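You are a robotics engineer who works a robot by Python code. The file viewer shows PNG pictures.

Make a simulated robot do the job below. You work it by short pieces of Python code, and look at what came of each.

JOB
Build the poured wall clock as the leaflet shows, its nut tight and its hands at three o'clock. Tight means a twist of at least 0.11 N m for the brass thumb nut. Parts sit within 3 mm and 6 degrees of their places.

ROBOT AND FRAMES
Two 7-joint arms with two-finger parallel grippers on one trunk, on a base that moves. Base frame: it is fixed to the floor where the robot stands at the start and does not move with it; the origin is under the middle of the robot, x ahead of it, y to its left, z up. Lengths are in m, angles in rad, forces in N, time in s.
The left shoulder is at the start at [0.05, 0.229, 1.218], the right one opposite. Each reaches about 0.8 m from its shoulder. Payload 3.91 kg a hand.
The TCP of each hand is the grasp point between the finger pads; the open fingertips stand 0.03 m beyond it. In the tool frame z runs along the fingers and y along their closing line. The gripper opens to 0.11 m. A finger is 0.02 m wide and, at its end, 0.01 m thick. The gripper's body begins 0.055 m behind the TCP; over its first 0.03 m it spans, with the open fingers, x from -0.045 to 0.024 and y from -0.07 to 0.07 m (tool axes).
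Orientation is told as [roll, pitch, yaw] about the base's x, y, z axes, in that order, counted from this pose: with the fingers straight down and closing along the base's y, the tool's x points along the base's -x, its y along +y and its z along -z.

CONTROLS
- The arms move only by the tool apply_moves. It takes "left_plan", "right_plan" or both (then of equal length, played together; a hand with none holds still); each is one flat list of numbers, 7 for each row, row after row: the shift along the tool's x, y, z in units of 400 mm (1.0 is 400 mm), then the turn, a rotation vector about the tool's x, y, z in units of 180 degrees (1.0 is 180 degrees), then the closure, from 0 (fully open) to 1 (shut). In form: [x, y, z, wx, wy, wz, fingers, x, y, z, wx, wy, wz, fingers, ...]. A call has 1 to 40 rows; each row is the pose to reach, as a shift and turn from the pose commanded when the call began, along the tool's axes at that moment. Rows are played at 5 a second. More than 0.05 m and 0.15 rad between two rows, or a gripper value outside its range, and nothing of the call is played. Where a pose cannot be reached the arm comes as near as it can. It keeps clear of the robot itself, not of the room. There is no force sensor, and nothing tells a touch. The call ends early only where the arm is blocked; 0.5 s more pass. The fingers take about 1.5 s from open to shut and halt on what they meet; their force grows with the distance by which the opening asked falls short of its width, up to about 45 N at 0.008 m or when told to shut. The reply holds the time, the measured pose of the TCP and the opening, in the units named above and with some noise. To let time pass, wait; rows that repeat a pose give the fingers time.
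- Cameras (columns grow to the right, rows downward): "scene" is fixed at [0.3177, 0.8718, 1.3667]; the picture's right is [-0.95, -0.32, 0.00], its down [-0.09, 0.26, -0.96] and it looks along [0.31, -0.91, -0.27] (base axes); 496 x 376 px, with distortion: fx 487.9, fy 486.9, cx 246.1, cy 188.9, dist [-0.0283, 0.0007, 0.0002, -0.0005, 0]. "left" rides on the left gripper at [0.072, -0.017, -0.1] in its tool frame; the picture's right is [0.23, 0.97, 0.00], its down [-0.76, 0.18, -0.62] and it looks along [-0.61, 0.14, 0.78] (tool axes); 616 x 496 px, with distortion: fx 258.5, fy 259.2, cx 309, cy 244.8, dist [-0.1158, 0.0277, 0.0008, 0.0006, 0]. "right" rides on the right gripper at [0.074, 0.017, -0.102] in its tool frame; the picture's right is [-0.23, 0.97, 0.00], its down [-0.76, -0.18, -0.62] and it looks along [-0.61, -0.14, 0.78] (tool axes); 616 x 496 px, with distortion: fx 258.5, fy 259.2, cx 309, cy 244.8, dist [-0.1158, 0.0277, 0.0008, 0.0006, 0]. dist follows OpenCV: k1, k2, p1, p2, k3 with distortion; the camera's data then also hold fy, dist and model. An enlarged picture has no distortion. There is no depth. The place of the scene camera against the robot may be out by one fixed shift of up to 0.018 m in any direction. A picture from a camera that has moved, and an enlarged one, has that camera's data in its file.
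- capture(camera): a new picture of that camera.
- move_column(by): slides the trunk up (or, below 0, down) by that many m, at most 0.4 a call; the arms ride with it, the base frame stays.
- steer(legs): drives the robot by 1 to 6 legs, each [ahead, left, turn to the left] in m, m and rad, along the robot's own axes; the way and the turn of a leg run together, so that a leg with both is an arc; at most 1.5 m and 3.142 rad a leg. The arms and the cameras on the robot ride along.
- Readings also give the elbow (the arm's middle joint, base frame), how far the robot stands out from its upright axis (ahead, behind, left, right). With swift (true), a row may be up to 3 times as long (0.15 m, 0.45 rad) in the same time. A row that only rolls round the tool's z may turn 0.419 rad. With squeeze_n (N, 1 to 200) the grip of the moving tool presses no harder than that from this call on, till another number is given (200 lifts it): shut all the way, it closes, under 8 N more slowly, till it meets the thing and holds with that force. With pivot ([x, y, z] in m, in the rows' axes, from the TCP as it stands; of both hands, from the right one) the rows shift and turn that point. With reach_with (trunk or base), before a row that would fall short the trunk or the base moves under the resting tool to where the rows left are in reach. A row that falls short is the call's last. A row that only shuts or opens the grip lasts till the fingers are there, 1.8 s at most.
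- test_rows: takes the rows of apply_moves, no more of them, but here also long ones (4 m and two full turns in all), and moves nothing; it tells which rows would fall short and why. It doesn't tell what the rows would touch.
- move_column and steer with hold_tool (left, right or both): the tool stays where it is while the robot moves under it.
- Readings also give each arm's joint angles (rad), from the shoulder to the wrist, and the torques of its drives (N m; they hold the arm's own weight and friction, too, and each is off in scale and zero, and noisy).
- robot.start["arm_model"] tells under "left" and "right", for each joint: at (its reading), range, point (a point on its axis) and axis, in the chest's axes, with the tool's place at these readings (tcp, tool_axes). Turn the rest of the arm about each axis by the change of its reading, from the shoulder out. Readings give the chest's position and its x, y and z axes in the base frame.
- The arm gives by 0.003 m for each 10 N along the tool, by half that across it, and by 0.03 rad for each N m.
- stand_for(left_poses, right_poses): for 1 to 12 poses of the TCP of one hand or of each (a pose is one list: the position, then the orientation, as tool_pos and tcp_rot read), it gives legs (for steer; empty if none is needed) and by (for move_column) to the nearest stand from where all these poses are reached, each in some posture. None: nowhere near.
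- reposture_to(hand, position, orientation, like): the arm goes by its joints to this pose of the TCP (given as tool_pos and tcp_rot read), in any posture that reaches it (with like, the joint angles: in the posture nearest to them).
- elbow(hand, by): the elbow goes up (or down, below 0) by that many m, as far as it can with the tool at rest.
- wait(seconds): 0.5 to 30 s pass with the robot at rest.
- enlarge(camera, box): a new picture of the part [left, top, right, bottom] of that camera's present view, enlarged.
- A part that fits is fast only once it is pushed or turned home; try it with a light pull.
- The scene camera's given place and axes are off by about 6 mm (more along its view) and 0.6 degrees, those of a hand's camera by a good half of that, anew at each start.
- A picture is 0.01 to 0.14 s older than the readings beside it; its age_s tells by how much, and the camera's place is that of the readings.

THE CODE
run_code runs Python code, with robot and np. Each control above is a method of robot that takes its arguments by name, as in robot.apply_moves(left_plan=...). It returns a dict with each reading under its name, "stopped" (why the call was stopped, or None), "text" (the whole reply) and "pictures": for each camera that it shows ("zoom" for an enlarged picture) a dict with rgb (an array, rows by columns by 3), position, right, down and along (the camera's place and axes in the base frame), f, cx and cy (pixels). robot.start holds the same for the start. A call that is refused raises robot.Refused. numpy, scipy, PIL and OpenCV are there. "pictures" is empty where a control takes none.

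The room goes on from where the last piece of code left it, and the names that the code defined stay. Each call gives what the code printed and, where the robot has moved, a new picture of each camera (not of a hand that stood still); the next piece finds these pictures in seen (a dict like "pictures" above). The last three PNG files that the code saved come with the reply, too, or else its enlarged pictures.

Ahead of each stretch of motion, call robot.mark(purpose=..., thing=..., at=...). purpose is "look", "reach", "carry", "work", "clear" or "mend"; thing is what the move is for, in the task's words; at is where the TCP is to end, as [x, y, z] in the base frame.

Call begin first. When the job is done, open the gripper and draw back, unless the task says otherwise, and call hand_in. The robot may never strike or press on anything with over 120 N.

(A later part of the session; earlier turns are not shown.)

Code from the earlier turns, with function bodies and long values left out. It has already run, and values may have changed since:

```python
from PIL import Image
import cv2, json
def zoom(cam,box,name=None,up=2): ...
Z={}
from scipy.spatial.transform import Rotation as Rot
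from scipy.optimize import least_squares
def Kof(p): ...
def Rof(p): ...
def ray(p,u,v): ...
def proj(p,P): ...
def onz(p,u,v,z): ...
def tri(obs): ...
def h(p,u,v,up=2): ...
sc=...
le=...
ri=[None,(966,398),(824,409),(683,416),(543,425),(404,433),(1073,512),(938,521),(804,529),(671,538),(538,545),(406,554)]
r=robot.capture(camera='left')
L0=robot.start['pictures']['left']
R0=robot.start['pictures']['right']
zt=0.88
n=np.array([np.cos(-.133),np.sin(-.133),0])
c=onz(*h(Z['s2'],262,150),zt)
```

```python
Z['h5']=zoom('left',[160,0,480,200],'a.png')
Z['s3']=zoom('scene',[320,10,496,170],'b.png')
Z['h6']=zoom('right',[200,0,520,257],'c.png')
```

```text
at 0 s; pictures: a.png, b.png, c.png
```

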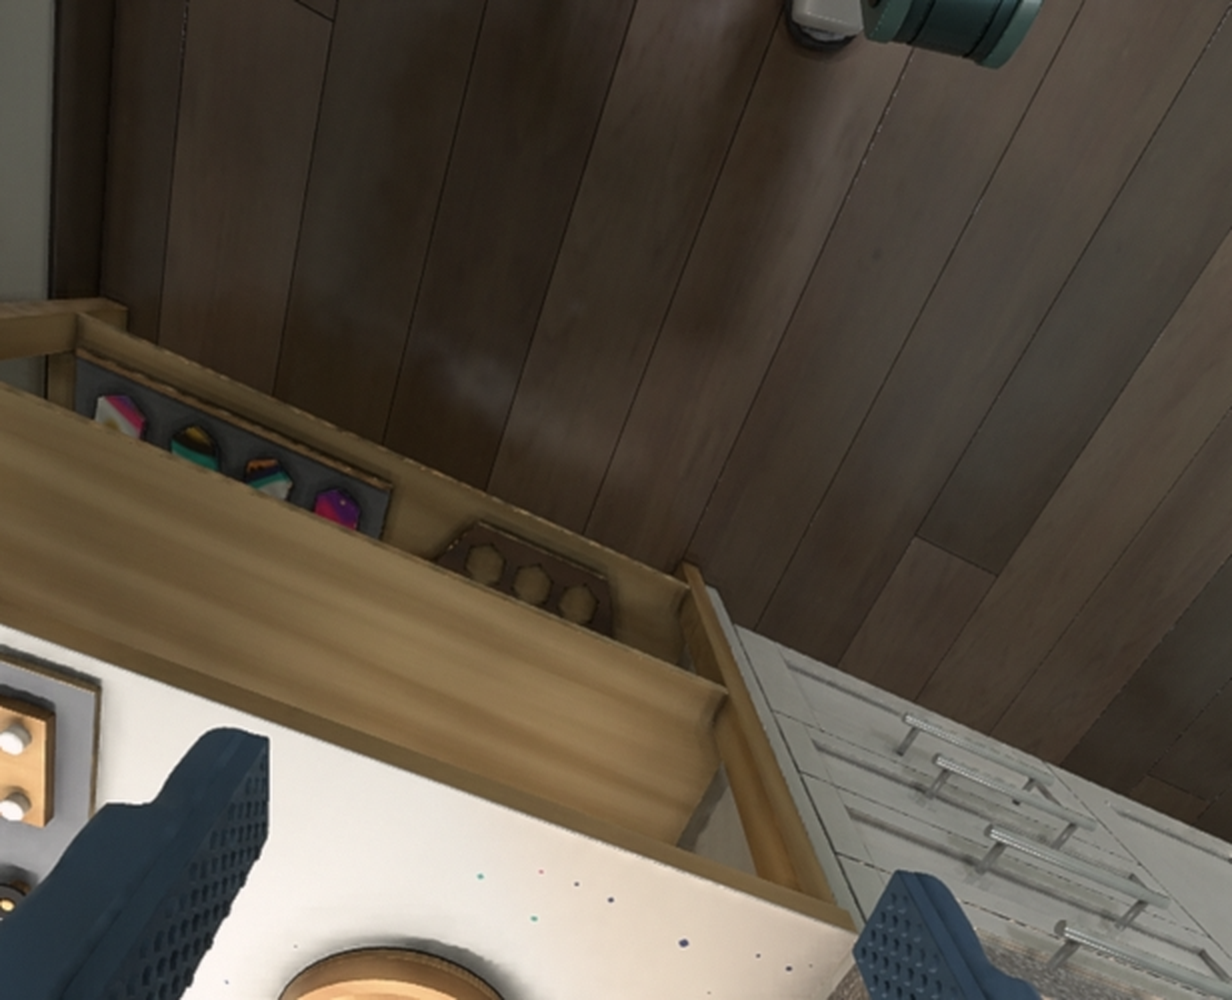

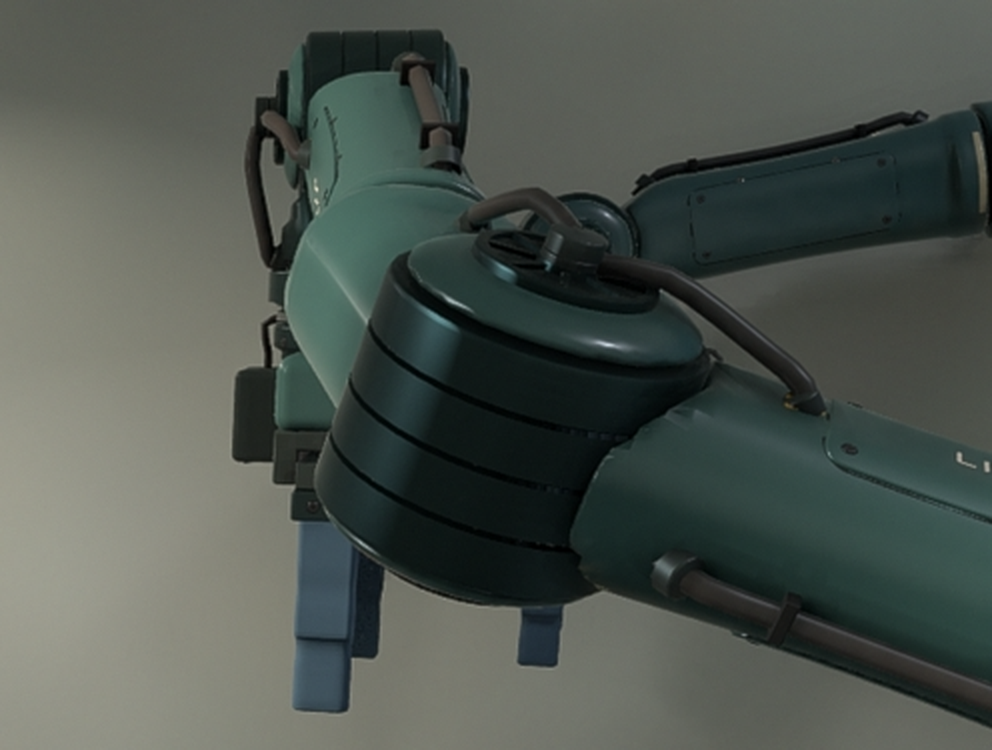

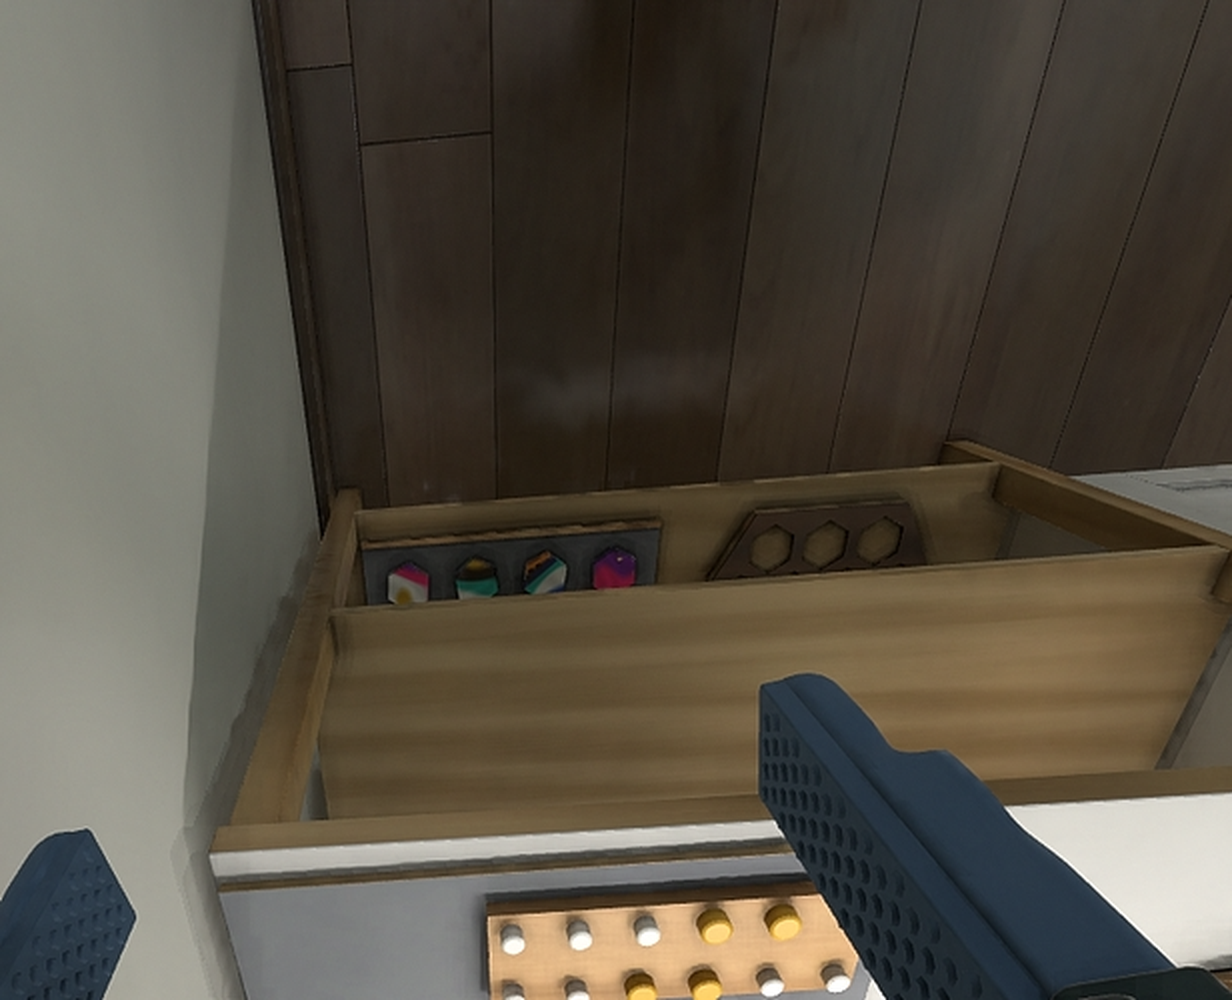

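```python
print('leg R',onz(*h(Z['h6'],358,488),0),onz(*h(Z['h5'],126,305),0))
print('leg L',onz(*h(Z['h6'],948,443),0),onz(*h(Z['h5'],684,560),0))
print('skirting',onz(*h(Z['h6'],287,70),0),onz(*h(Z['h6'],332,480),0),onz(*h(Z['h5'],113,0),0),onz(*h(Z['h5'],100,295),0))
print('top edge',onz(*h(Z['h6'],210,853),0.875),onz(*h(Z['h6'],1232,795),0.875),onz(*h(Z['h5'],855,932),0.875),onz(*h(Z['h5'],0,626),0.875))
print('top corner',tri([h(Z['h6'],210,853),h(Z['s2'],876,222)]))
print('caster',onz(*h(Z['h5'],822,30),0.02))
print('handles',onz(*h(Z['h5'],1060,930),0.78))
AM=robot.start['arm_model']
def fk(hand,q,full=False):
    m=AM[hand];R=np.eye(3);t=np.zeros(3);pts=[];axs=[]
    for i in range(7):
        a=np.array(m['axis'][i]);a=a/np.linalg.norm(a);p=np.array(m['point'][i])
        pts.append(R@p+t);axs.append(R@a)
        Ri=Rot.from_rotvec(a*(q[i]-m['at'][i])).as_matrix()
        t=R@(p-Ri@p)+t;R=R@Ri
    P=R@np.array(m['tcp'])+t;T=R@np.array(m['tool_axes']).T
    return (P,T,np.array(pts),np.array(axs)) if full else (P,T)
for hd in ['left','right']:
    P,T,pts,axs=fk(hd,AM[hd]['at'],True)
    print(hd,np.linalg.norm(pts[3]-pts[1]),np.linalg.norm(pts[5]-pts[3]),np.linalg.norm(P-pts[5]))
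    q=np.array(AM[hd]['at']);
    for e in [0.035,0.2,0.4,0.6,1.0]:
        q[3]=e;P,T,pts,axs=fk(hd,q,True);print(e,np.linalg.norm(pts[5]-pts[1]))
print(robot.stand_for(left_poses=[[0.755,-0.085,0.95,0,0,0]],right_poses=[[0.65,-0.41,0.92,0,0,0]]))
print(robot.stand_for(right_poses=[[0.89,-0.414,0.915,0,0,0]]))
print(robot.stand_for(left_poses=[[0.89,-0.414,0.915,0,0,0]]))
print(robot.stand_for(right_poses=[[0.81,-0.60,0.915,0,0,0]]))
```

```text
leg R [ 0.4829 -0.5813  0.    ] [ 0.4858 -0.5778  0.    ]
leg L [0.603  0.1523 0.    ] [0.6019 0.1512 0.    ]
skirting [ 0.0971 -0.5485  0.    ] [ 0.4664 -0.6113  0.    ] [ 0.2328 -0.5709  0.    ] [ 0.483  -0.6068  0.    ]
top edge [ 0.4787 -0.611   0.875 ] [ 0.5616 -0.1114  0.875 ] [0.6056 0.1714 0.875 ] [ 0.5318 -0.307   0.875 ]
top corner (array([ 0.4753, -0.611 ,  0.8718]), array([0.0045, 0.0045]))
caster [0.0917 0.1324 0.02  ]
handles [0.6264 0.3708 0.78  ]
left 0.31062392052126314 0.3006925838792836 0.19000002631578766
0.035 0.6106122099354409
0.2 0.6109530722445786
0.4 0.6057978644773945
0.6 0.5945913857423899
1.0 0.5545322952764721
right 0.3106482576806121 0.3006445575758856 0.19
0.035 0.6105888676205412
0.2 0.610929189652749
0.4 0.6057735667177179
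0.6 0.5945669399259312
1.0 0.5545083645386153
{'stopped': None, 'text': 'legs: [[0.225, -0.075, 0.0], [0.0, 0.0, -0.262]]\nby: 0.0', 'legs': [[0.225, -0.075, 0.0], [0.0, 0.0, -0.262]], 'by': 0.0, 'pictures': {}}
{'stopped': None, 'text': 'legs: [[0.225, -0.225, 0.0], [0.0, 0.0, 1.047]]\nby: 0.0', 'legs': [[0.225, -0.225, 0.0], [0.0, 0.0, 1.047]], 'by': 0.0, 'pictures': {}}
{'stopped': None, 'text': 'legs: [[0.225, -0.225, 0.0], [0.0, 0.0, -1.571]]\nby: 0.0', 'legs': [[0.225, -0.225, 0.0], [0.0, 0.0, -1.571]], 'by': 0.0, 'pictures': {}}
{'stopped': None, 'text': 'legs: [[0.225, -0.225, 0.0], [0.0, 0.0, 0.524]]\nby: 0.0', 'legs': [[0.225, -0.225, 0.0], [0.0, 0.0, 0.524]], 'by': 0.0, 'pictures': {}}
at 0 s; pictures: scene
```

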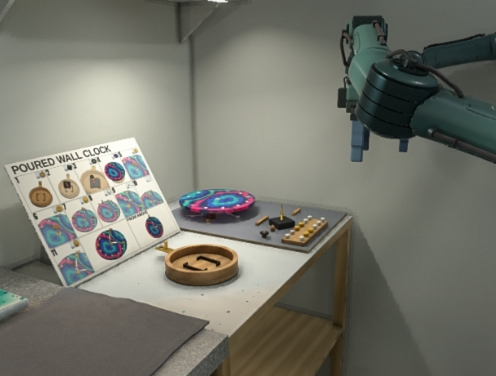

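```python
def ortho(p,z,xr,yr,res,grid=0.1):
    xs=np.arange(xr[1],xr[0],-res);ys=np.arange(yr[1],yr[0],-res)
    X,Y=np.meshgrid(xs,ys,indexing='ij');P=np.stack([X.ravel(),Y.ravel(),np.full(X.size,z)],1)
    c=(P-np.array(p['position']))@Rof(p);x=c[:,0]/c[:,2];y=c[:,1]/c[:,2];r2=x*x+y*y
    ok=(c[:,2]>0)&(r2<4)
    if 'dist' in p:
        k1,k2,p1,p2,k3=p['dist'];s=1+k1*r2+k2*r2*r2
        x,y=x*s+2*p1*x*y+p2*(r2+2*x*x),y*s+p1*(r2+2*y*y)+2*p2*x*y
    u=np.where(ok,x*p['f']+p['cx'],-10).reshape(X.shape).astype(np.float32);v=np.where(ok,y*p.get('fy',p['f'])+p['cy'],-10).reshape(X.shape).astype(np.float32)
    im=cv2.remap(np.ascontiguousarray(p['rgb']),u,v,cv2.INTER_CUBIC)
    if grid:
        for g in np.arange(np.ceil(xr[0]/grid)*grid,xr[1],grid):
            i=int(round((xr[1]-g)/res));cv2.line(im,(0,i),(14,i),(255,255,0),1);cv2.putText(im,'%.3f'%g,(16,i+4),0,0.4,(255,255,0),1)
        for g in np.arange(np.ceil(yr[0]/grid)*grid,yr[1],grid):
            j=int(round((yr[1]-g)/res));cv2.line(im,(j,0),(j,14),(255,255,0),1);cv2.putText(im,'%.3f'%g,(j-20,26),0,0.4,(255,255,0),1)
    return im
g=lambda im:(255*(im/255.)**0.55).astype(np.uint8)
Image.fromarray(np.vstack([g(ortho(L0,0,(-0.1,0.7),(-0.7,0.6),0.0015)),g(ortho(R0,0,(-0.1,0.7),(-0.7,0.6),0.0015))])).save('a.png')
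z=zoom('left',[370,0,450,40]);Image.fromarray(g(z['rgb'])).save('b.png')
```

```text
at 0 s; pictures: a.png, b.png
```

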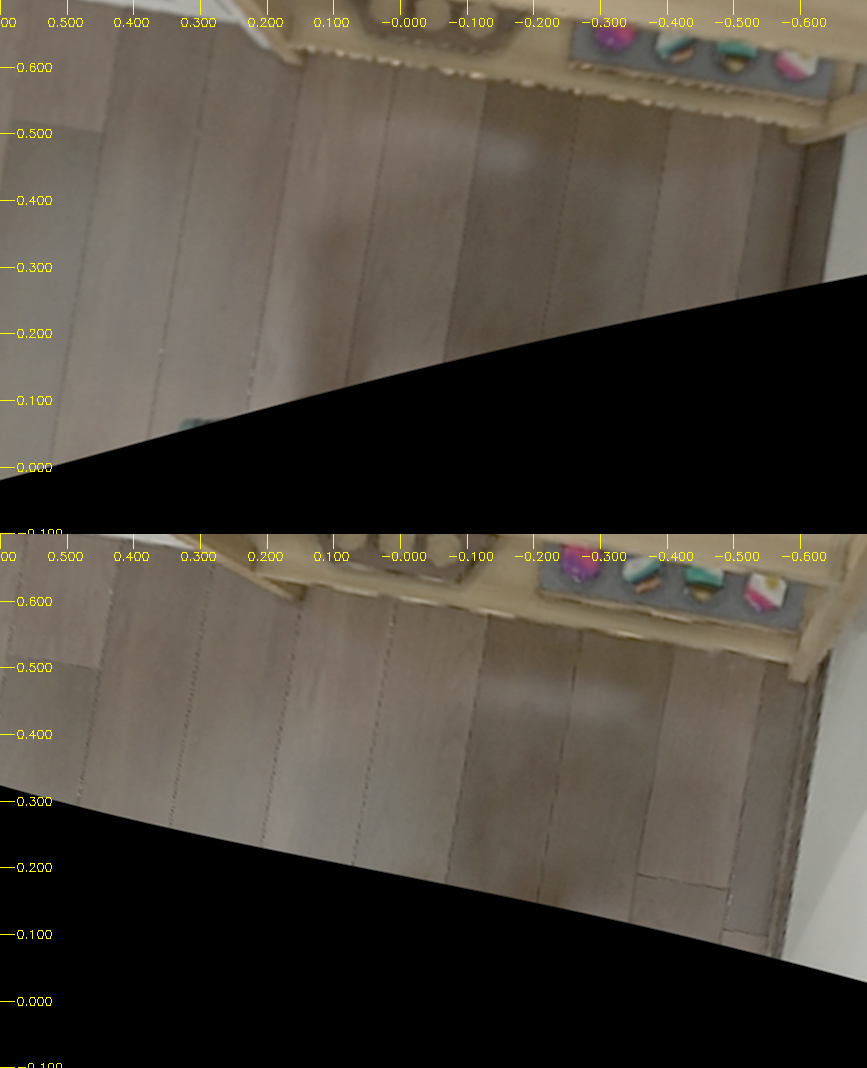

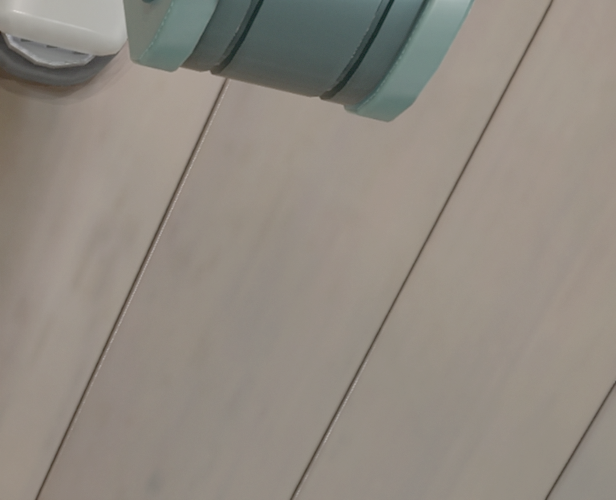

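```python
zl=zoom('left',[0,0,616,496]);zr=zoom('right',[0,0,616,496])
Image.fromarray(np.hstack([g(zl['rgb']),g(zr['rgb'])])).save('a.png')
Z['h7']=zoom('left',[330,190,480,310],'b.png')
Z['s4']=zoom('scene',[150,290,260,373],'c.png')
print(zl['f'],zl['cx'],zl['cy'])
```

```text
227.7 309.8 248.2
at 0 s; pictures: a.png, b.png, c.png
```

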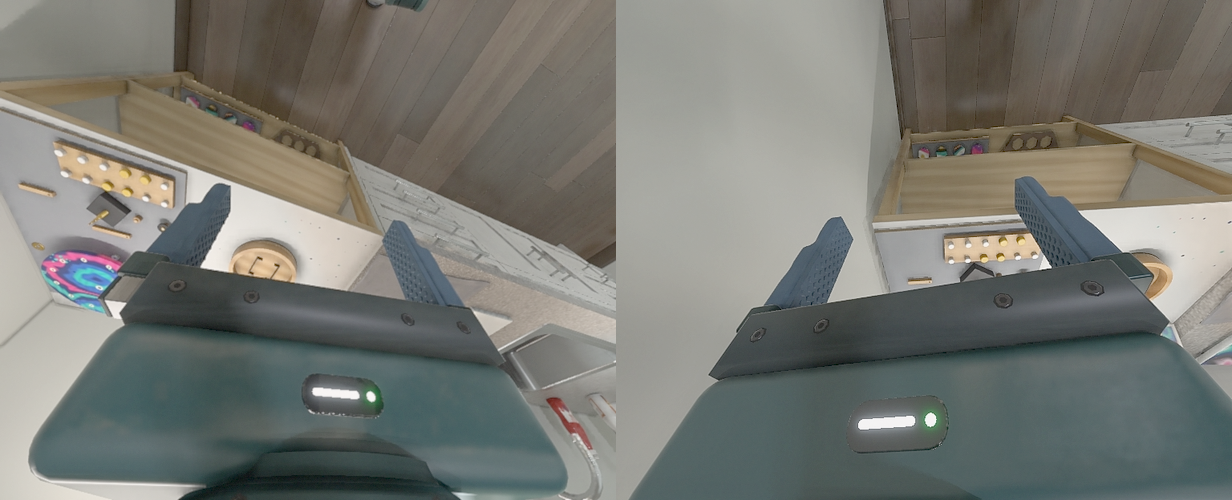

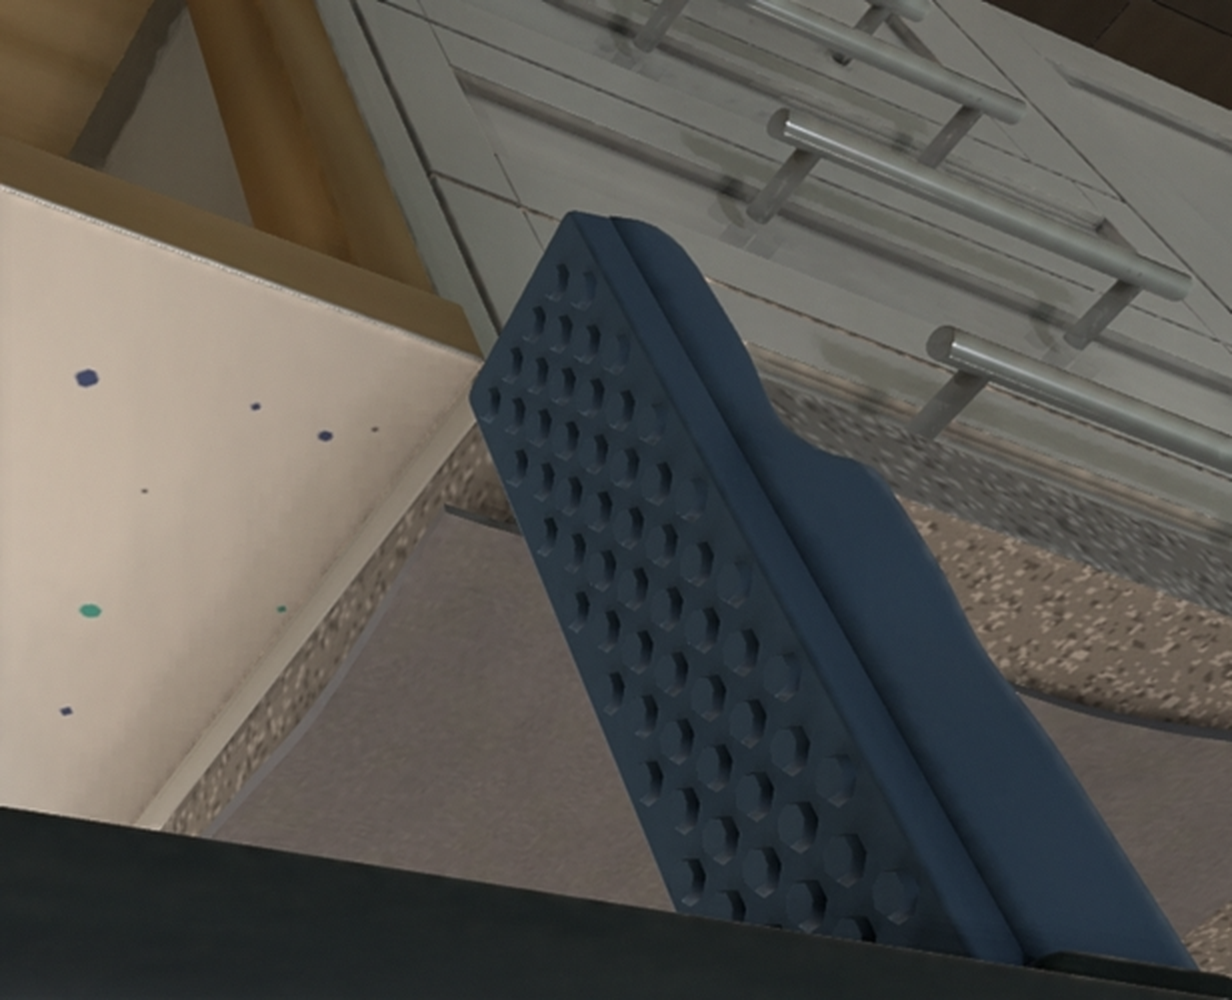

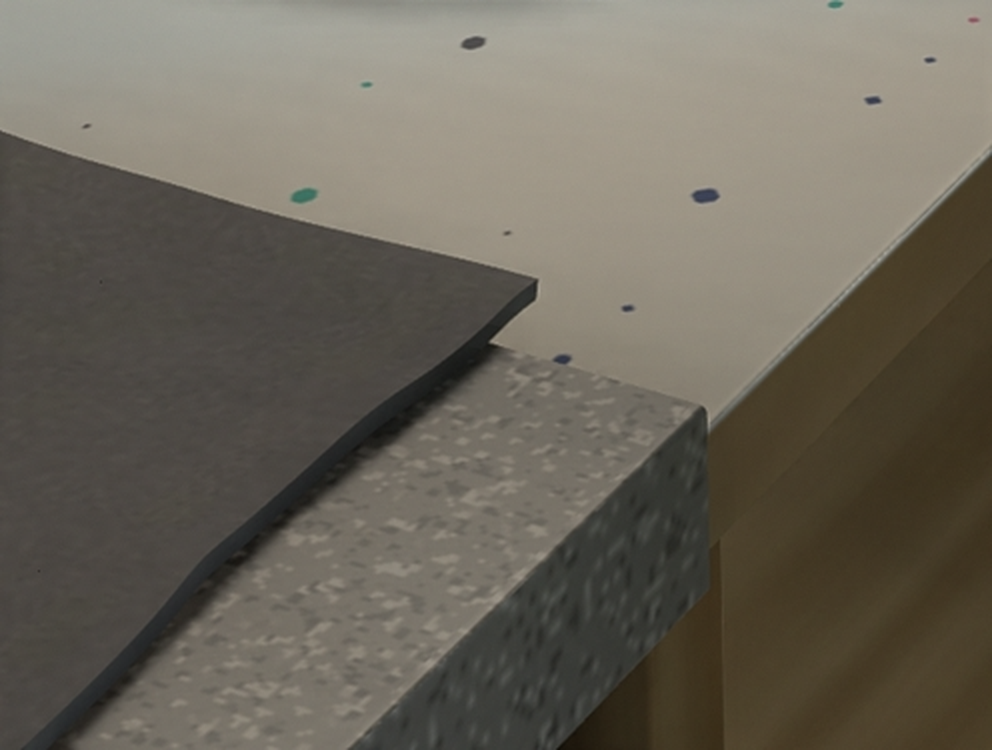

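```python
print('counter corner',tri([h(Z['s4'],537,280),h(Z['h7'],445,510)]),'spots',tri([h(Z['s4'],705,196),h(Z['h7'],87,378)]),tri([h(Z['s4'],304,195),h(Z['h7'],90,610)]))
TA=np.radians(-9.3);TU=np.array([np.cos(TA),np.sin(TA),0]);TV=np.array([-np.sin(TA),np.cos(TA),0]);TO=np.array([0.478,-0.611,0])
def toT(P): P=np.array(P,float); P=np.append(P,0) if len(P)==2 else P; return np.array([(P-TO)@TU,(P-TO)@TV,P[2]])
def frT(u,v,z=0): return TO+u*TU+v*TV+np.array([0,0,z])
for u,v in [(0.2,0.56),(0.3,0.56),(0.35,0.56),(0.4,0.56),(0.45,0.56),(0.5,0.56),(0.39,0.25),(0.45,0.25),(0.5,0.25)]:
    P=frT(u,v,0.93); r=robot.stand_for(right_poses=[[*P,0,0,TA]])
    print((u,v),r.get('legs'),r.get('by'), toT(r['legs'][0][:2]) if r.get('legs') else r['text'])
for u in [0.2,0.3,0.35,0.4]:
    r=robot.stand_for(right_poses=[[*frT(u,0.35,0.93),0,0,TA]],left_poses=[[*frT(u,0.75,0.93),0,0,TA]])
    print(u,r.get('legs'),r.get('by'), toT(r['legs'][0][:2]) if r.get('legs') else r['text'])
print(robot.test_rows(right_plan=[-0.3,0,0.3,0,0,0,0]))
print(robot.test_rows(right_plan=[-1.3,0,0.3,0,0,0,0]))
```

```text
counter corner (array([0.63  , 0.1657, 0.9095]), array([0.0037, 0.0037])) spots (array([0.6315, 0.0711, 0.8769]), array([0.0045, 0.0045])) (array([0.7145, 0.0983, 0.8762]), array([0.0036, 0.0036]))
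(0.2, 0.56) [[0.225, 0.0, 0.0], [0.0, 0.0, 0.262]] 0.0 [-0.3484  0.5621  0.    ]
(0.3, 0.56) [[0.225, 0.075, 0.0], [0.0, 0.0, 0.524]] 0.0 [-0.3605  0.6361  0.    ]
(0.35, 0.56) [[0.3, 0.225, 0.0], [0.0, 0.0, 0.524]] -0.1 [-0.3108  0.7962  0.    ]
(0.4, 0.56) [[0.225, -0.075, 0.0], [0.0, 0.0, 1.047]] -0.1 [-0.3363  0.4881  0.    ]
(0.45, 0.56) [[0.225, -0.075, 0.0], [0.0, 0.0, 1.047]] -0.1 [-0.3363  0.4881  0.    ]
(0.5, 0.56) None None legs: None
by: None
(0.39, 0.25) [[0.225, -0.225, 0.0], [0.0, 0.0, 1.047]] 0.0 [-0.3121  0.34    0.    ]
(0.45, 0.25) [[0.225, -0.225, 0.0], [0.0, 0.0, 1.047]] -0.1 [-0.3121  0.34    0.    ]
(0.5, 0.25) None None legs: None
by: None
0.2 [[0.225, -0.075, 0.0]] -0.1 [-0.3363  0.4881  0.    ]
0.3 None None legs: None
by: None
0.35 None None legs: None
by: None
0.4 None None legs: None
by: None
{'stopped': None, 'text': 'every row is in reach', 'every row is in reach': '', 'pictures': {}}
{'stopped': None, 'text': 'right hand would fall short: row 1 (row 1: joint 1, 2 at its end (1 is at the shoulder); short by 0.282 m and 0.0 rad; no clear posture reaches the last pose from here; it does with the base 0.3 m ahead and 0.0 to the left; with reach_with the robot looks for a place from which the rows are in reach)', 'right hand would fall short': 'row 1 (row 1: joint 1, 2 at its end (1 is at the shoulder); short by 0.282 m and 0.0 rad; no clear posture reaches the last pose from here; it does with the base 0.3 m ahead and 0.0 to the left; with reach_with the robot looks for a place from which the rows are in reach)', 'pictures': {}}
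at 0 s; pictures: scene
```

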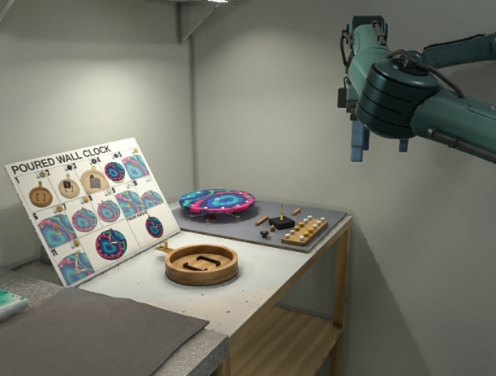

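```python
RD=np.diag([-1.,1,-1])
def Rz(a): return Rot.from_euler('z',a).as_matrix()
def Ry(a): return Rot.from_euler('y',a).as_matrix()
def Rx(a): return Rot.from_euler('x',a).as_matrix()
def rpy2R(r): return Rot.from_euler('xyz',r).as_matrix()@RD
def R2rpy(R): return Rot.from_matrix(R@RD).as_euler('xyz')
def down(yaw): return Rz(yaw)@RD
def side(psi,tilt,s): # tool points along psi, tilted down; s=+1 camera on its right
    return Rz(psi)@Ry(-(np.pi/2-tilt))@Rz(s*np.pi/2)@RD
def ik(hand,P,R,q0,it=200,center=0.02):
    lo,hi=np.array(AM[hand]['range']).T;q=np.array(q0,float)
    for k in range(it):
        p,T,pts,axs=fk(hand,q,True)
        e=np.r_[P-p,0.3*Rot.from_matrix(R@T.T).as_rotvec()]
        if np.linalg.norm(e)<1e-4: break
        J=np.vstack([np.cross(axs,p-pts).T,0.3*axs.T])
        n=np.linalg.norm(e);e=e*min(1,0.04/n)
        w=np.clip(np.minimum(q-lo,hi-q)/0.3,0.05,1)
        Jw=J*w;Ji=Jw.T@np.linalg.inv(Jw@J.T+1e-4*np.eye(6))
        dq=Ji@e;dq+=(np.eye(7)-Ji@J)@(-center*((q-(lo+hi)/2)/((hi-lo)/2))**5)
        q=np.clip(q+dq,lo+0.02,hi-0.02)
    p,T,pts,axs=fk(hand,q,True)
    return q,np.linalg.norm(P-p),np.linalg.norm(Rot.from_matrix(R@T.T).as_rotvec()),pts
def chk(hand,stand,poses,q0=None,show=True):
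    u,v,hd,zc=stand;C=frT(u,v,zc);Rc=Rz(TA+np.radians(hd));q=np.array(AM[hand]['at']) if q0 is None else q0
    for n,P,R in poses:
        q,ep,er,pts=ik(hand,Rc.T@(P-C),Rc.T@R,q)
        if show: print(' ',n,'%.3f %.2f'%(ep,er),np.round(q,2),'elb',np.round(toT(C+Rc@pts[3]),2),'wr',np.round(toT(C+Rc@pts[5]),2))
    return q
rad=np.radians
DC=frT(0.373,0.198,0.95);CC=frT(0.188,0.564,0.94)
def pinch(C,psi,tilt,s): R=side(psi,tilt,s); return C-0.123*np.array([np.cos(psi),np.sin(psi),0]),R
for st in [(-0.32,0.57,0,1.218),(-0.32,0.55,-25,1.15),(-0.32,0.5,-25,1.15)]:
  for s in [1,-1]:
    print(st,s)
    chk('left',st,[('mid',frT(0.05,0.6,1.15),side(TA-0.4,0.9,s)),('pick',*pinch(DC,TA+rad(-3),rad(8),s)),('carry',*pinch((DC+CC)/2+[0,0,.05],TA+rad(-27),0,s)),('place',*pinch(CC,TA+rad(-51),rad(4),s))])
print('right M');chk('right',(-0.32,0.57,0,1.218),[('mov',frT(0.142,0.227,0.92),down(TA+rad(35))),('case',frT(0.188,0.564,0.92),down(rad(-17+90))),('rub',frT(0.148,0.328,0.93),down(TA)),('case',frT(0.188,0.564,0.94),down(TA))])
print('right A');chk('right',(-0.32,0.55,33,1.218),[('wash',frT(0.34,0.045,0.915),down(TA-rad(90))),('rack',frT(0.05,0.33,0.92),down(TA)),('rack',frT(0.05,0.155,0.92),down(TA)),('9',frT(0.2,0.66,0.96),down(TA)),('6',frT(0.09,0.57,0.96),down(TA)),('hub',frT(0.387,0.247,0.915),down(rad(22))),('c',frT(0.188,0.564,0.98),down(rad(-107)))])
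# gripper body from the hand cameras (plane x=0.024 of the tool)
def intool(p,pos,rpy,u,v,ax,val):
    o,d=ray(p,u,v);R=rpy2R(rpy);o=R.T@(o-pos);d=R.T@d;return o+d*(val-o[ax])/d[ax]
pl=np.array(robot.start['left_tool_pos']);pr=np.array(robot.start['right_tool_pos'])
for uv in [(148,260),(110,320),(480,308),(510,365),(30,465),(567,480)]: print('L',intool(L0,pl,[0,0,0],*uv,0,0.022))
for uv in [(122,316),(88,376),(505,257),(557,322)]: print('R',intool(R0,pr,[0,0,0],*uv,0,0.022))
```

```text
(-0.32, 0.57, 0, 1.218) 1
  mid 0.000 0.00 [ 1.67  0.52 -1.33  2.35  1.17 -1.61  2.97] elb [0.01 0.94 1.25] wr [-0.06  0.65  1.3 ]
  pick 0.362 0.61 [ 0.86 -0.38 -1.13  0.35 -0.92 -1.08  2.98] elb [-0.05  0.67  1.04] wr [0.15 0.49 0.91]
  carry 0.000 0.00 [ 0.54  0.07 -1.19  1.63 -0.84 -0.79  2.87] elb [-0.1   0.8   0.96] wr [0.   0.52 1.  ]
  place 0.000 0.00 [ 0.14  0.8  -0.75  1.96 -0.69  0.09  2.92] elb [-0.22  1.01  1.  ] wr [-0.01  0.81  0.95]
(-0.32, 0.57, 0, 1.218) -1
  mid 0.000 0.00 [ 1.84  0.54 -1.49  2.35  1.23 -1.47 -0.12] elb [-0.    0.94  1.29] wr [-0.06  0.65  1.3 ]
  pick 0.370 0.47 [ 0.95 -0.38 -1.56  0.3  -0.53 -1.14  0.18] elb [-0.04  0.67  1.05] wr [0.16 0.49 0.91]
  carry 0.000 0.00 [ 0.97  0.13 -1.66  1.63 -0.67 -1.1   0.13] elb [-0.02  0.82  1.04] wr [0.   0.52 0.99]
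  place 0.000 0.00 [ 0.91  0.98 -1.73  1.96 -1.57 -0.48  0.98] elb [-0.12  1.04  1.1 ] wr [-0.01  0.81  0.95]
(-0.32, 0.55, -25, 1.15) 1
  mid 0.026 0.03 [ 2.92  1.01 -2.16  2.49  1.77 -1.32  2.98] elb [-0.03  0.94  1.32] wr [-0.04  0.64  1.32]
  pick 0.061 0.17 [ 0.94 -0.38 -0.8   0.6  -1.02 -1.21  2.98] elb [-0.02  0.52  0.99] wr [0.1  0.25 0.96]
  carry 0.000 0.00 [ 0.28  0.4  -0.77  2.18 -0.72 -1.03  2.58] elb [-0.05  0.79  0.87] wr [0.   0.52 1.  ]
  place 0.000 0.00 [-0.9   0.75  0.34  2.36 -0.65  0.14  2.94] elb [-0.23  1.    1.  ] wr [-0.01  0.81  0.95]
(-0.32, 0.55, -25, 1.15) -1
  mid 0.021 0.07 [ 2.19  1.08 -1.39  2.49  1.67 -1.69 -0.06] elb [0.05 0.92 1.25] wr [-0.04  0.64  1.31]
  pick 0.019 0.03 [ 1.19 -0.38 -1.56  0.53 -0.23 -1.33  0.19] elb [0.   0.5  1.05] wr [0.08 0.22 0.97]
  carry 0.000 0.00 [ 1.19  0.67 -1.75  2.17 -0.49 -1.54  0.16] elb [0.11 0.8  1.05] wr [0.   0.52 0.99]
  place 0.000 0.00 [ 1.07  1.69 -2.05  2.36 -1.59 -0.75  1.  ] elb [-0.07  1.03  1.15] wr [-0.01  0.81  0.95]
(-0.32, 0.5, -25, 1.15) 1
  mid 0.036 0.13 [ 2.22  1.34 -1.34  2.49  1.75 -1.7   2.89] elb [0.01 0.93 1.21] wr [-0.03  0.65  1.33]
  pick 0.000 0.00 [ 0.8  -0.28 -0.87  0.98 -0.95 -1.29  2.96] elb [-0.02  0.5   0.95] wr [0.06 0.21 0.98]
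  carry 0.000 0.00 [ 0.31  0.66 -0.83  2.29 -0.68 -1.09  2.77] elb [-0.02  0.81  0.91] wr [0.   0.52 1.  ]
  place 0.000 0.00 [-1.01  0.66  0.54  2.3  -0.59  0.35  2.93] elb [-0.27  0.95  1.01] wr [-0.01  0.81  0.95]
(-0.32, 0.5, -25, 1.15) -1
  mid 0.036 0.13 [ 2.11  1.33 -1.22  2.49  1.74 -1.73 -0.24] elb [0.02 0.92 1.2 ] wr [-0.03  0.65  1.33]
  pick 0.000 0.00 [ 1.42 -0.2  -2.    0.98  0.22 -1.51  0.41] elb [0.06 0.49 1.1 ] wr [0.06 0.21 0.98]
  carry 0.000 0.00 [ 1.72  0.61 -2.39  2.29 -0.34 -1.7   0.62] elb [0.13 0.73 1.18] wr [0.   0.52 0.99]
  place 0.000 0.00 [ 1.56  1.97 -2.44  2.3  -2.07 -0.55  1.43] elb [-0.15  1.    1.14] wr [-0.01  0.81  0.95]
right M
  mov 0.000 0.00 [-1.07  2.39  0.41  1.66  1.99 -0.8  -0.1 ] elb [-0.06  0.13  1.31] wr [0.14 0.23 1.11]
  case 0.221 0.50 [-1.13  2.55  0.93  1.54  1.87 -0.94 -0.23] elb [-0.02  0.18  1.32] wr [0.2  0.36 1.23]
  rub 0.002 0.00 [-1.13  2.54  0.59  1.72  1.92 -0.85  0.8 ] elb [-0.03  0.18  1.31] wr [0.15 0.33 1.12]
  case 0.210 0.48 [-1.13  2.55  0.96  1.54  1.89 -0.99  1.19] elb [-0.02  0.18  1.32] wr [0.2  0.37 1.23]
right A
  wash 0.061 0.17 [-1.13  1.88  0.06  0.56  2.79 -1.11  1.06] elb [0.09 0.19 1.24] wr [0.34 0.06 1.15]
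  rack 0.011 0.05 [-0.69  2.55 -0.64  2.48  2.83  0.19  0.07] elb [0.09 0.32 1.4 ] wr [0.05 0.33 1.1 ]
  rack 0.000 0.00 [-0.05  2.28 -1.39  2.15  2.57 -0.15 -0.31] elb [-0.01  0.18  1.4 ] wr [0.05 0.15 1.11]
  9 0.038 0.09 [-1.13  2.55  0.78  1.62  1.94 -0.99  1.42] elb [0.14 0.38 1.32] wr [0.22 0.64 1.18]
  6 0.000 0.00 [-0.99  2.43  0.62  2.2   1.64 -0.9   1.83] elb [0.13 0.34 1.34] wr [0.09 0.57 1.15]
  hub 0.031 0.07 [-1.13  2.2   0.04  0.9   2.72 -0.95 -0.61] elb [0.13 0.27 1.28] wr [0.39 0.25 1.13]
  c 0.001 0.01 [-0.85  2.55  0.37  1.9   2.08 -0.78  2.98] elb [0.11 0.36 1.38] wr [0.19 0.56 1.17]
L [ 0.022  -0.0477 -0.0529]
L [ 0.022  -0.0473 -0.071 ]
L [ 0.022   0.0509 -0.0509]
L [ 0.022   0.0497 -0.0702]
L [ 0.022  -0.0449 -0.094 ]
L [ 0.022   0.0463 -0.0934]
R [ 0.022  -0.0572 -0.0512]
R [ 0.022  -0.0559 -0.0713]
R [ 0.022   0.0579 -0.0517]
R [ 0.022   0.0574 -0.0715]
at 0 s; pictures: none, as the robot has not moved
```

```python
LO,HI=np.array(AM['right']['range']).T
def ik_sw(hand,P,R,sw,q0):
    # swivel: 0 = elbow up, +90 = elbow outward
    S=np.array(AM[hand]['point'][1]);W=P-0.19*R[:,2];a=(W-S)/np.linalg.norm(W-S)
    up=np.array([0,0,1.])-a*a[2];up/=np.linalg.norm(up);out=np.cross(a,up)*(1 if hand=='right' else -1)
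    nrm=-np.sin(sw)*up+np.cos(sw)*out
    def f(q):
        p,T,pts,axs=fk(hand,q,True)
        return np.r_[p-P,0.3*Rot.from_matrix(R@T.T).as_rotvec(),(pts[3]-S)@nrm]
    s=least_squares(f,np.clip(q0,LO+.01,HI-.01),bounds=(LO,HI),xtol=1e-6,ftol=1e-8,max_nfev=40)
    return s.x,np.linalg.norm(s.fun),fk(hand,s.x,True)[2]
QB=np.array([1.4,0.8,-1.6,1.4,1.6,-1.4,0.5])
def sweep(hand,stand,poses,sws=(45,60,75,90,105)):
    u,v,hd,zc=stand;C=frT(u,v,zc);Rc=Rz(TA+np.radians(hd))
    for n,P,R in poses:
        s='';best=None
        for sw in sws:
            q,e,pts=min((ik_sw(hand,Rc.T@(P-C),Rc.T@R,rad(sw),np.r_[QB[:6],j7]) for j7 in (-1.5,1.5)),key=lambda t:t[1])
            m=np.min(np.minimum(q-LO,HI-q)[[0,1,2,4,5,6]])
            s+=' %d:%s'%(sw,'%.2f'%m if e<1e-3 else ' -- ')
            if e<1e-3 and (best is None or m>best[0]): best=(m,q,toT(C+Rc@pts[3]))
        print(' ',n.ljust(6),s,'' if best is None else (str(np.round(best[1],2))+' elb '+str(np.round(best[2],2))))
PR=[('mov',frT(0.142,0.227,0.92),down(TA+rad(35))),('case',frT(0.188,0.564,0.92),down(rad(-17+90))),('wash',frT(0.34,0.05,0.915),down(TA)),('rack',frT(0.05,0.33,0.92),down(TA)),('rack',frT(0.05,0.155,0.92),down(TA)),('9',frT(0.2,0.66,0.96),down(TA)),('6',frT(0.09,0.57,0.96),down(TA)),('hub',frT(0.387,0.247,0.915),down(rad(22))),('hour',frT(0.188,0.564,0.98),down(rad(-107))),('hour2',frT(0.188,0.564,0.98),down(rad(73)))]
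for st in [(-0.32,0.55,33,1.218),(-0.32,0.55,45,1.218),(-0.32,0.6,10,1.218)]:
    print(st);sweep('right',st,PR)
```

```text
(-0.32, 0.55, 33, 1.218)
  mov     45:0.54 60:0.58 75:0.55 90:0.45 105:0.33 [ 0.95  1.98 -1.55  2.05  1.54 -0.97  0.04] elb [-0.07  0.09  1.28]
  case    45: --  60:0.21 75:0.58 90:0.60 105:0.39 [ 1.26  0.99 -1.52  1.85  1.35 -1.41  0.01] elb [0.13 0.27 1.16]
  wash    45:0.41 60:0.71 75:0.67 90:0.62 105:0.57 [ 1.19  1.31 -1.74  0.37  2.05 -1.29 -0.43] elb [0.08 0.19 1.18]
  rack    45:0.55 60:0.64 75:0.58 90:0.26 105:0.21 [ 0.78  1.93 -1.46  2.48  1.19 -0.98  1.26] elb [-0.04  0.1   1.28]
  rack    45:0.28 60:0.23 75:0.15 90:0.06 105: --  [ 0.89  2.28 -1.77  2.15  1.58 -0.73  0.39] elb [-0.14  0.1   1.33]
  9       45:0.08 60:0.34 75:0.64 90:0.54 105:0.35 [ 1.67  0.67 -1.92  1.6   1.64 -1.28  1.49] elb [0.16 0.38 1.24]
  6       45: --  60:0.17 75:0.51 90:0.53 105:0.30 [ 1.38  1.   -1.6   2.2   1.37 -1.48  1.79] elb [0.13 0.27 1.18]
  hub     45: --  60:0.38 75:0.73 90:0.62 105:0.51 [ 1.34  1.24 -1.67  0.88  1.72 -1.28 -0.35] elb [0.1  0.21 1.19]
  hour    45: --  60: --  75: --  90: --  105: --  
  hour2   45: --  60:0.17 75:0.54 90:0.51 105:0.29 [ 1.81  0.97 -2.02  1.9   1.62 -1.29  0.02] elb [0.14 0.28 1.25]
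(-0.32, 0.55, 45, 1.218)
  mov     45:0.31 60:0.26 75:0.18 90:0.10 105:0.01 [ 0.88  2.26 -1.75  2.07  1.66 -0.74 -0.1 ] elb [-0.05  0.14  1.33]
  case    45: --  60: --  75:0.46 90:0.59 105:0.38 [ 0.87  1.31 -1.14  2.02  1.3  -1.42  0.04] elb [0.14 0.27 1.16]
  wash    45: --  60: --  75: --  90: --  105:0.03 [ 2.77  1.83 -2.54  0.41  1.28 -1.44 -0.48] elb [0.09 0.2  1.15]
  rack    45: --  60: --  75: --  90: --  105: --  
  rack    45: --  60: --  75: --  90: --  105: --  
  9       45: --  60:0.16 75:0.55 90:0.54 105:0.33 [ 1.74  1.   -2.01  1.82  1.59 -1.26  1.58] elb [0.18 0.37 1.24]
  6       45: --  60: --  75:0.26 90:0.52 105:0.29 [ 1.13  1.32 -1.38  2.37  1.33 -1.48  1.83] elb [0.15 0.28 1.18]
  hub     45: --  60: --  75:0.62 90:0.61 105:0.49 [-0.54  1.5   0.21  1.03  1.69 -1.26 -0.35] elb [0.1  0.21 1.19]
  hour    45: --  60: --  75: --  90: --  105: --  
  hour2   45: --  60: --  75:0.20 90:0.50 105:0.28 [ 1.2   1.36 -1.33  2.08  1.45 -1.5   0.06] elb [0.14 0.27 1.19]
(-0.32, 0.6, 10, 1.218)
  mov     45: --  60: --  75:0.50 90:0.60 105:0.40 [ 0.61  1.36 -0.82  1.76  1.36 -1.41 -0.09] elb [-0.12  0.1   1.16]
  case    45:0.14 60:0.38 75:0.65 90:0.60 105:0.42 [ 1.57  0.48 -1.92  1.52  1.59 -1.22 -0.23] elb [0.07 0.31 1.21]
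  wash    45: --  60: --  75: --  90: --  105: --  
  rack    45: --  60: --  75:0.30 90:0.58 105:0.36 [ 0.53  1.38 -0.86  2.23  1.24 -1.42  0.98] elb [-0.13  0.09  1.16]
  rack    45: --  60:0.75 75:0.79 90:0.19 105:0.38 [ 1.39  1.76 -1.78  1.94  1.46 -1.2   0.37] elb [-0.22  0.07  1.22]
  9       45:0.24 60:0.46 75:0.60 90:0.54 105:0.39 [ 1.61  0.2  -1.87  1.26  1.7  -1.31  1.21] elb [0.08 0.4  1.23]
  6       45:0.16 60:0.37 75:0.63 90:0.53 105:0.32 [ 1.69  0.55 -1.93  1.94  1.56 -1.25  1.55] elb [0.06 0.29 1.24]
  hub     45: --  60: --  75: --  90: --  105: --  
  hour    45:0.16 60:0.13 75:0.09 90:0.08 105:0.11 [ 2.02  0.31 -2.4   1.57  2.1  -0.95  2.79] elb [0.05 0.35 1.34]
  hour2   45:0.16 60:0.40 75:0.67 90:0.51 105:0.32 [ 1.69  0.51 -1.89  1.57  1.68 -1.31 -0.23] elb [0.07 0.3  1.25]
at 0 s; pictures: none, as the robot has not moved
```

```python
from scipy.spatial.transform import Slerp
CMD={'left':[np.array([0.4135,-0.050,1.214]),RD.copy(),0.11],'right':[np.array([0.3413,-0.470,1.1605]),RD.copy(),0.11]}
LAST=robot.start;LOG=[]
def plan(hand,wps,acc=0.45,wmax=0.70):
    P0,R0_,w0=CMD[hand];K=[dict(P=P0,R=R0_,w=w0,r=0,v=0.22)]
    for w in wps:
        p=K[-1];K.append(dict(P=np.array(w.get('P',p['P']),float),R=w.get('R',p['R']),w=w.get('w',p['w']),r=w.get('r',0.03),v=w.get('v',0.22)))
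    n=len(K)-1;L=[np.linalg.norm(K[i+1]['P']-K[i]['P']) for i in range(n)]
    sl=Slerp(np.arange(n+1),Rot.from_matrix(np.array([k['R'] for k in K])))
    s=np.linspace(0,n,200*n+1);Ps=np.array([k['P'] for k in K])
    P=np.stack([np.interp(s,np.arange(n+1),Ps[:,j]) for j in range(3)],1)
    for i in range(1,n):
        if min(L[i-1],L[i])<1e-6 or K[i]['r']<=0: continue
        a=min(K[i]['r']/L[i-1],0.5);b=min(K[i]['r']/L[i],0.5)
        m=(s>i-a)&(s<i+b);t=np.where(s[m]<i,0.5*(s[m]-i+a)/a,0.5+0.5*(s[m]-i)/b)[:,None]
        A=Ps[i]+a*(Ps[i-1]-Ps[i]);B=Ps[i]+b*(Ps[i+1]-Ps[i]);P[m]=(1-t)**2*A+2*t*(1-t)*Ps[i]+t*t*B
    Rs=sl(s);W=np.interp(s,np.arange(n+1),[k['w'] for k in K])
    ds=np.linalg.norm(np.diff(P,axis=0),axis=1);da=(Rs[:-1].inv()*Rs[1:]).magnitude();dw=np.abs(np.diff(W))
    vm=np.array([K[min(int(x)+1,n)]['v'] for x in s[:-1]])
    dl=np.maximum.reduce([ds,da*0.22/wmax,dw*0.22/0.07,np.full(len(ds),1e-9)])
    v=dl/np.maximum.reduce([ds/vm,da/wmax,dw/0.07,np.full(len(ds),1e-12)]);v=np.minimum(v,0.22)
    pv=0.02
    for i in range(len(v)): v[i]=pv=min(v[i],np.sqrt(pv*pv+2*acc*dl[i]))
    pv=0.01
    for i in range(len(v)-1,-1,-1): v[i]=pv=min(v[i],np.sqrt(pv*pv+2*acc*dl[i]))
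    t=np.r_[0,np.cumsum(dl/v)];N=max(1,int(np.ceil(t[-1]/0.2)));si=np.interp(np.linspace(0,t[-1],N+1)[1:],t,s)
    return [(np.array([np.interp(x,s,P[:,j]) for j in range(3)]),sl(min(x,n)).as_matrix(),float(np.interp(x,s,W))) for x in si]
def rows(hand,seq):
    P0,R0_,_=CMD[hand];out=[]
    for P,R,w in seq:
        out+=list(R0_.T@(P-P0)/0.4)+list(Rot.from_matrix(R0_.T@R).as_rotvec()/np.pi)+[float(np.clip(1-w/0.11,0,1))]
    return [float(x) for x in out]
def meas(hand,r=None):
    r=r or LAST;return np.array(r[hand+'_tool_pos']),rpy2R(r[hand+'_tcp_rot'])
def report(r,hands=('left','right')):
    global LAST
    LAST=r;LOG.append({k:v for k,v in r.items() if k!='pictures'});LOG[-1]['cmd']={k:[np.copy(x) for x in v] for k,v in CMD.items()}
    print('t',r.get('time'),'stopped',r['stopped'],'chest',r.get('chest position'))
    for hd in hands:
        P,R=meas(hd,r)
        print(' ',hd,P,'err mm',np.round(1000*(P-CMD[hd][0]),1),'rot',np.round(Rot.from_matrix(R@CMD[hd][1].T).as_rotvec(),3),'w',r[hd+'_grip_width'],'q',r[hd+'_joint angles'],'elbT',np.round(toT(r[hd+'_elbow']),3),'tq',r[hd+'_joint torques'])
    extra=[k for k in r if k not in robot.start]
    if extra: print('  extra',{k:r[k] for k in extra})
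def play(left=None,right=None,test=False,**kw):
    seqs={k:list(v) for k,v in dict(left=left,right=right).items() if v}
    N=max(len(v) for v in seqs.values())
    for v in seqs.values(): v+= [v[-1]]*(N-len(v))
    args={k+'_plan':rows(k,v) for k,v in seqs.items()}
    if test:
        r=robot.test_rows(**args);print(N,'rows:',r['text']);return r
    r=robot.apply_moves(**args,**kw)
    for k,v in seqs.items(): CMD[k]=[v[-1][0].copy(),v[-1][1].copy(),v[-1][2]]
    report(r,tuple(seqs));return r
tgt=np.array([0.38,0.24,1.22])
sq=plan('left',[dict(P=tgt,R=down(rad(-75)))])
r=play(left=sq,test=True)
if 'every row' in r['text']:
    robot.mark(purpose='clear',thing='left hand out of the way of the clock case',at=list(tgt))
    r=play(left=sq);print(r['text'],r['pictures'].keys())
```

```text
12 rows: every row is in reach
t 2.9 stopped None chest [-0.0003, 0.0001, 1.2203]
  left [0.3805 0.2413 1.2207] err mm [0.5 1.3 0.7] rot [-0.001  0.002 -0.003] w 0.1101 q [2.03, 0.969, -1.491, 1.92, 1.993, -1.901, -0.276] elbT [-0.427  1.027  1.305] tq [9.14, -2.54, 5.85, -2.02, 0.03, -0.09, 0.01]
  extra {"left joints allow a turn about the tool's z of": [2.793, -3.316]}
time: 2.9
left_tool_pos: [0.3805, 0.2413, 1.2207]
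left_tcp_rot: [-0.002, 0.0, -1.312]
left_grip_width: 0.1101
left_joint angles: [2.03, 0.969, -1.491, 1.92, 1.993, -1.901, -0.276]
left_joint torques: [9.14, -2.54, 5.85, -2.02, 0.03, -0.09, 0.01]
left_elbow: [0.2225, 0.4719, 1.3053]
right_tool_pos: [0.3416, -0.4704, 1.1609]
right_tcp_rot: [0.0, 0.001, 0.0]
right_grip_width: 0.1101
right_joint angles: [0.138, 2.197, -0.222, 1.848, 2.164, -1.368, 0.099]
right_joint torques: [5.25, 9.46, 5.48, -2.95, -0.07, -0.01, 0.0]
right_elbow: [0.0448, -0.4845, 1.3987]
left joints allow a turn about the tool's z of: [2.793, -3.316]
trunk travel left (down, up): [-0.438, 0.065]
robot x, y, heading: [-0.0025, 0.0021, 0.003]
stands out: [0.452, 0.295, 0.536, 0.547]
chest position: [-0.0003, 0.0001, 1.2203]
chest axes: [[1.0, 0.0, -0.0001], [0.0, 1.0, 0.0001], [0.0001, -0.0001, 1.0]] dict_keys([])
at 3 s; pictures: scene, left
```

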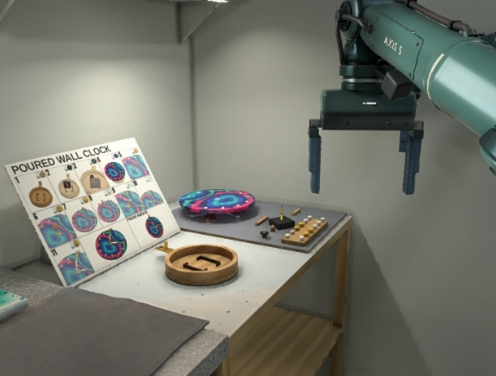

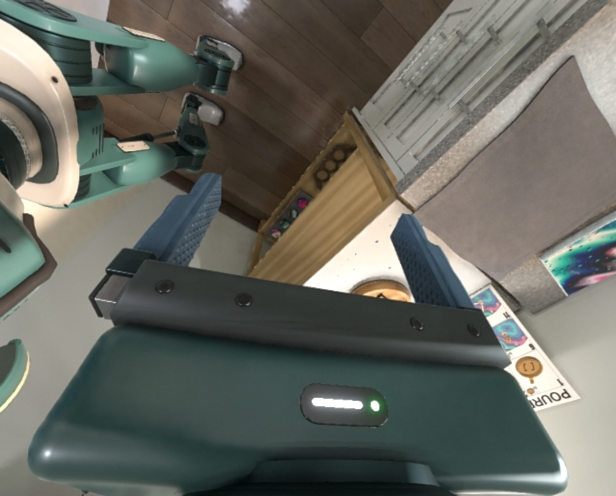

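```python
Z['k1']=zoom('left',[0,0,280,225],'a.png')
Z['g1']=zoom('scene',[290,70,440,200],'b.png')
L1=seen['left']
```

```text
at 3 s; pictures: a.png, b.png
```

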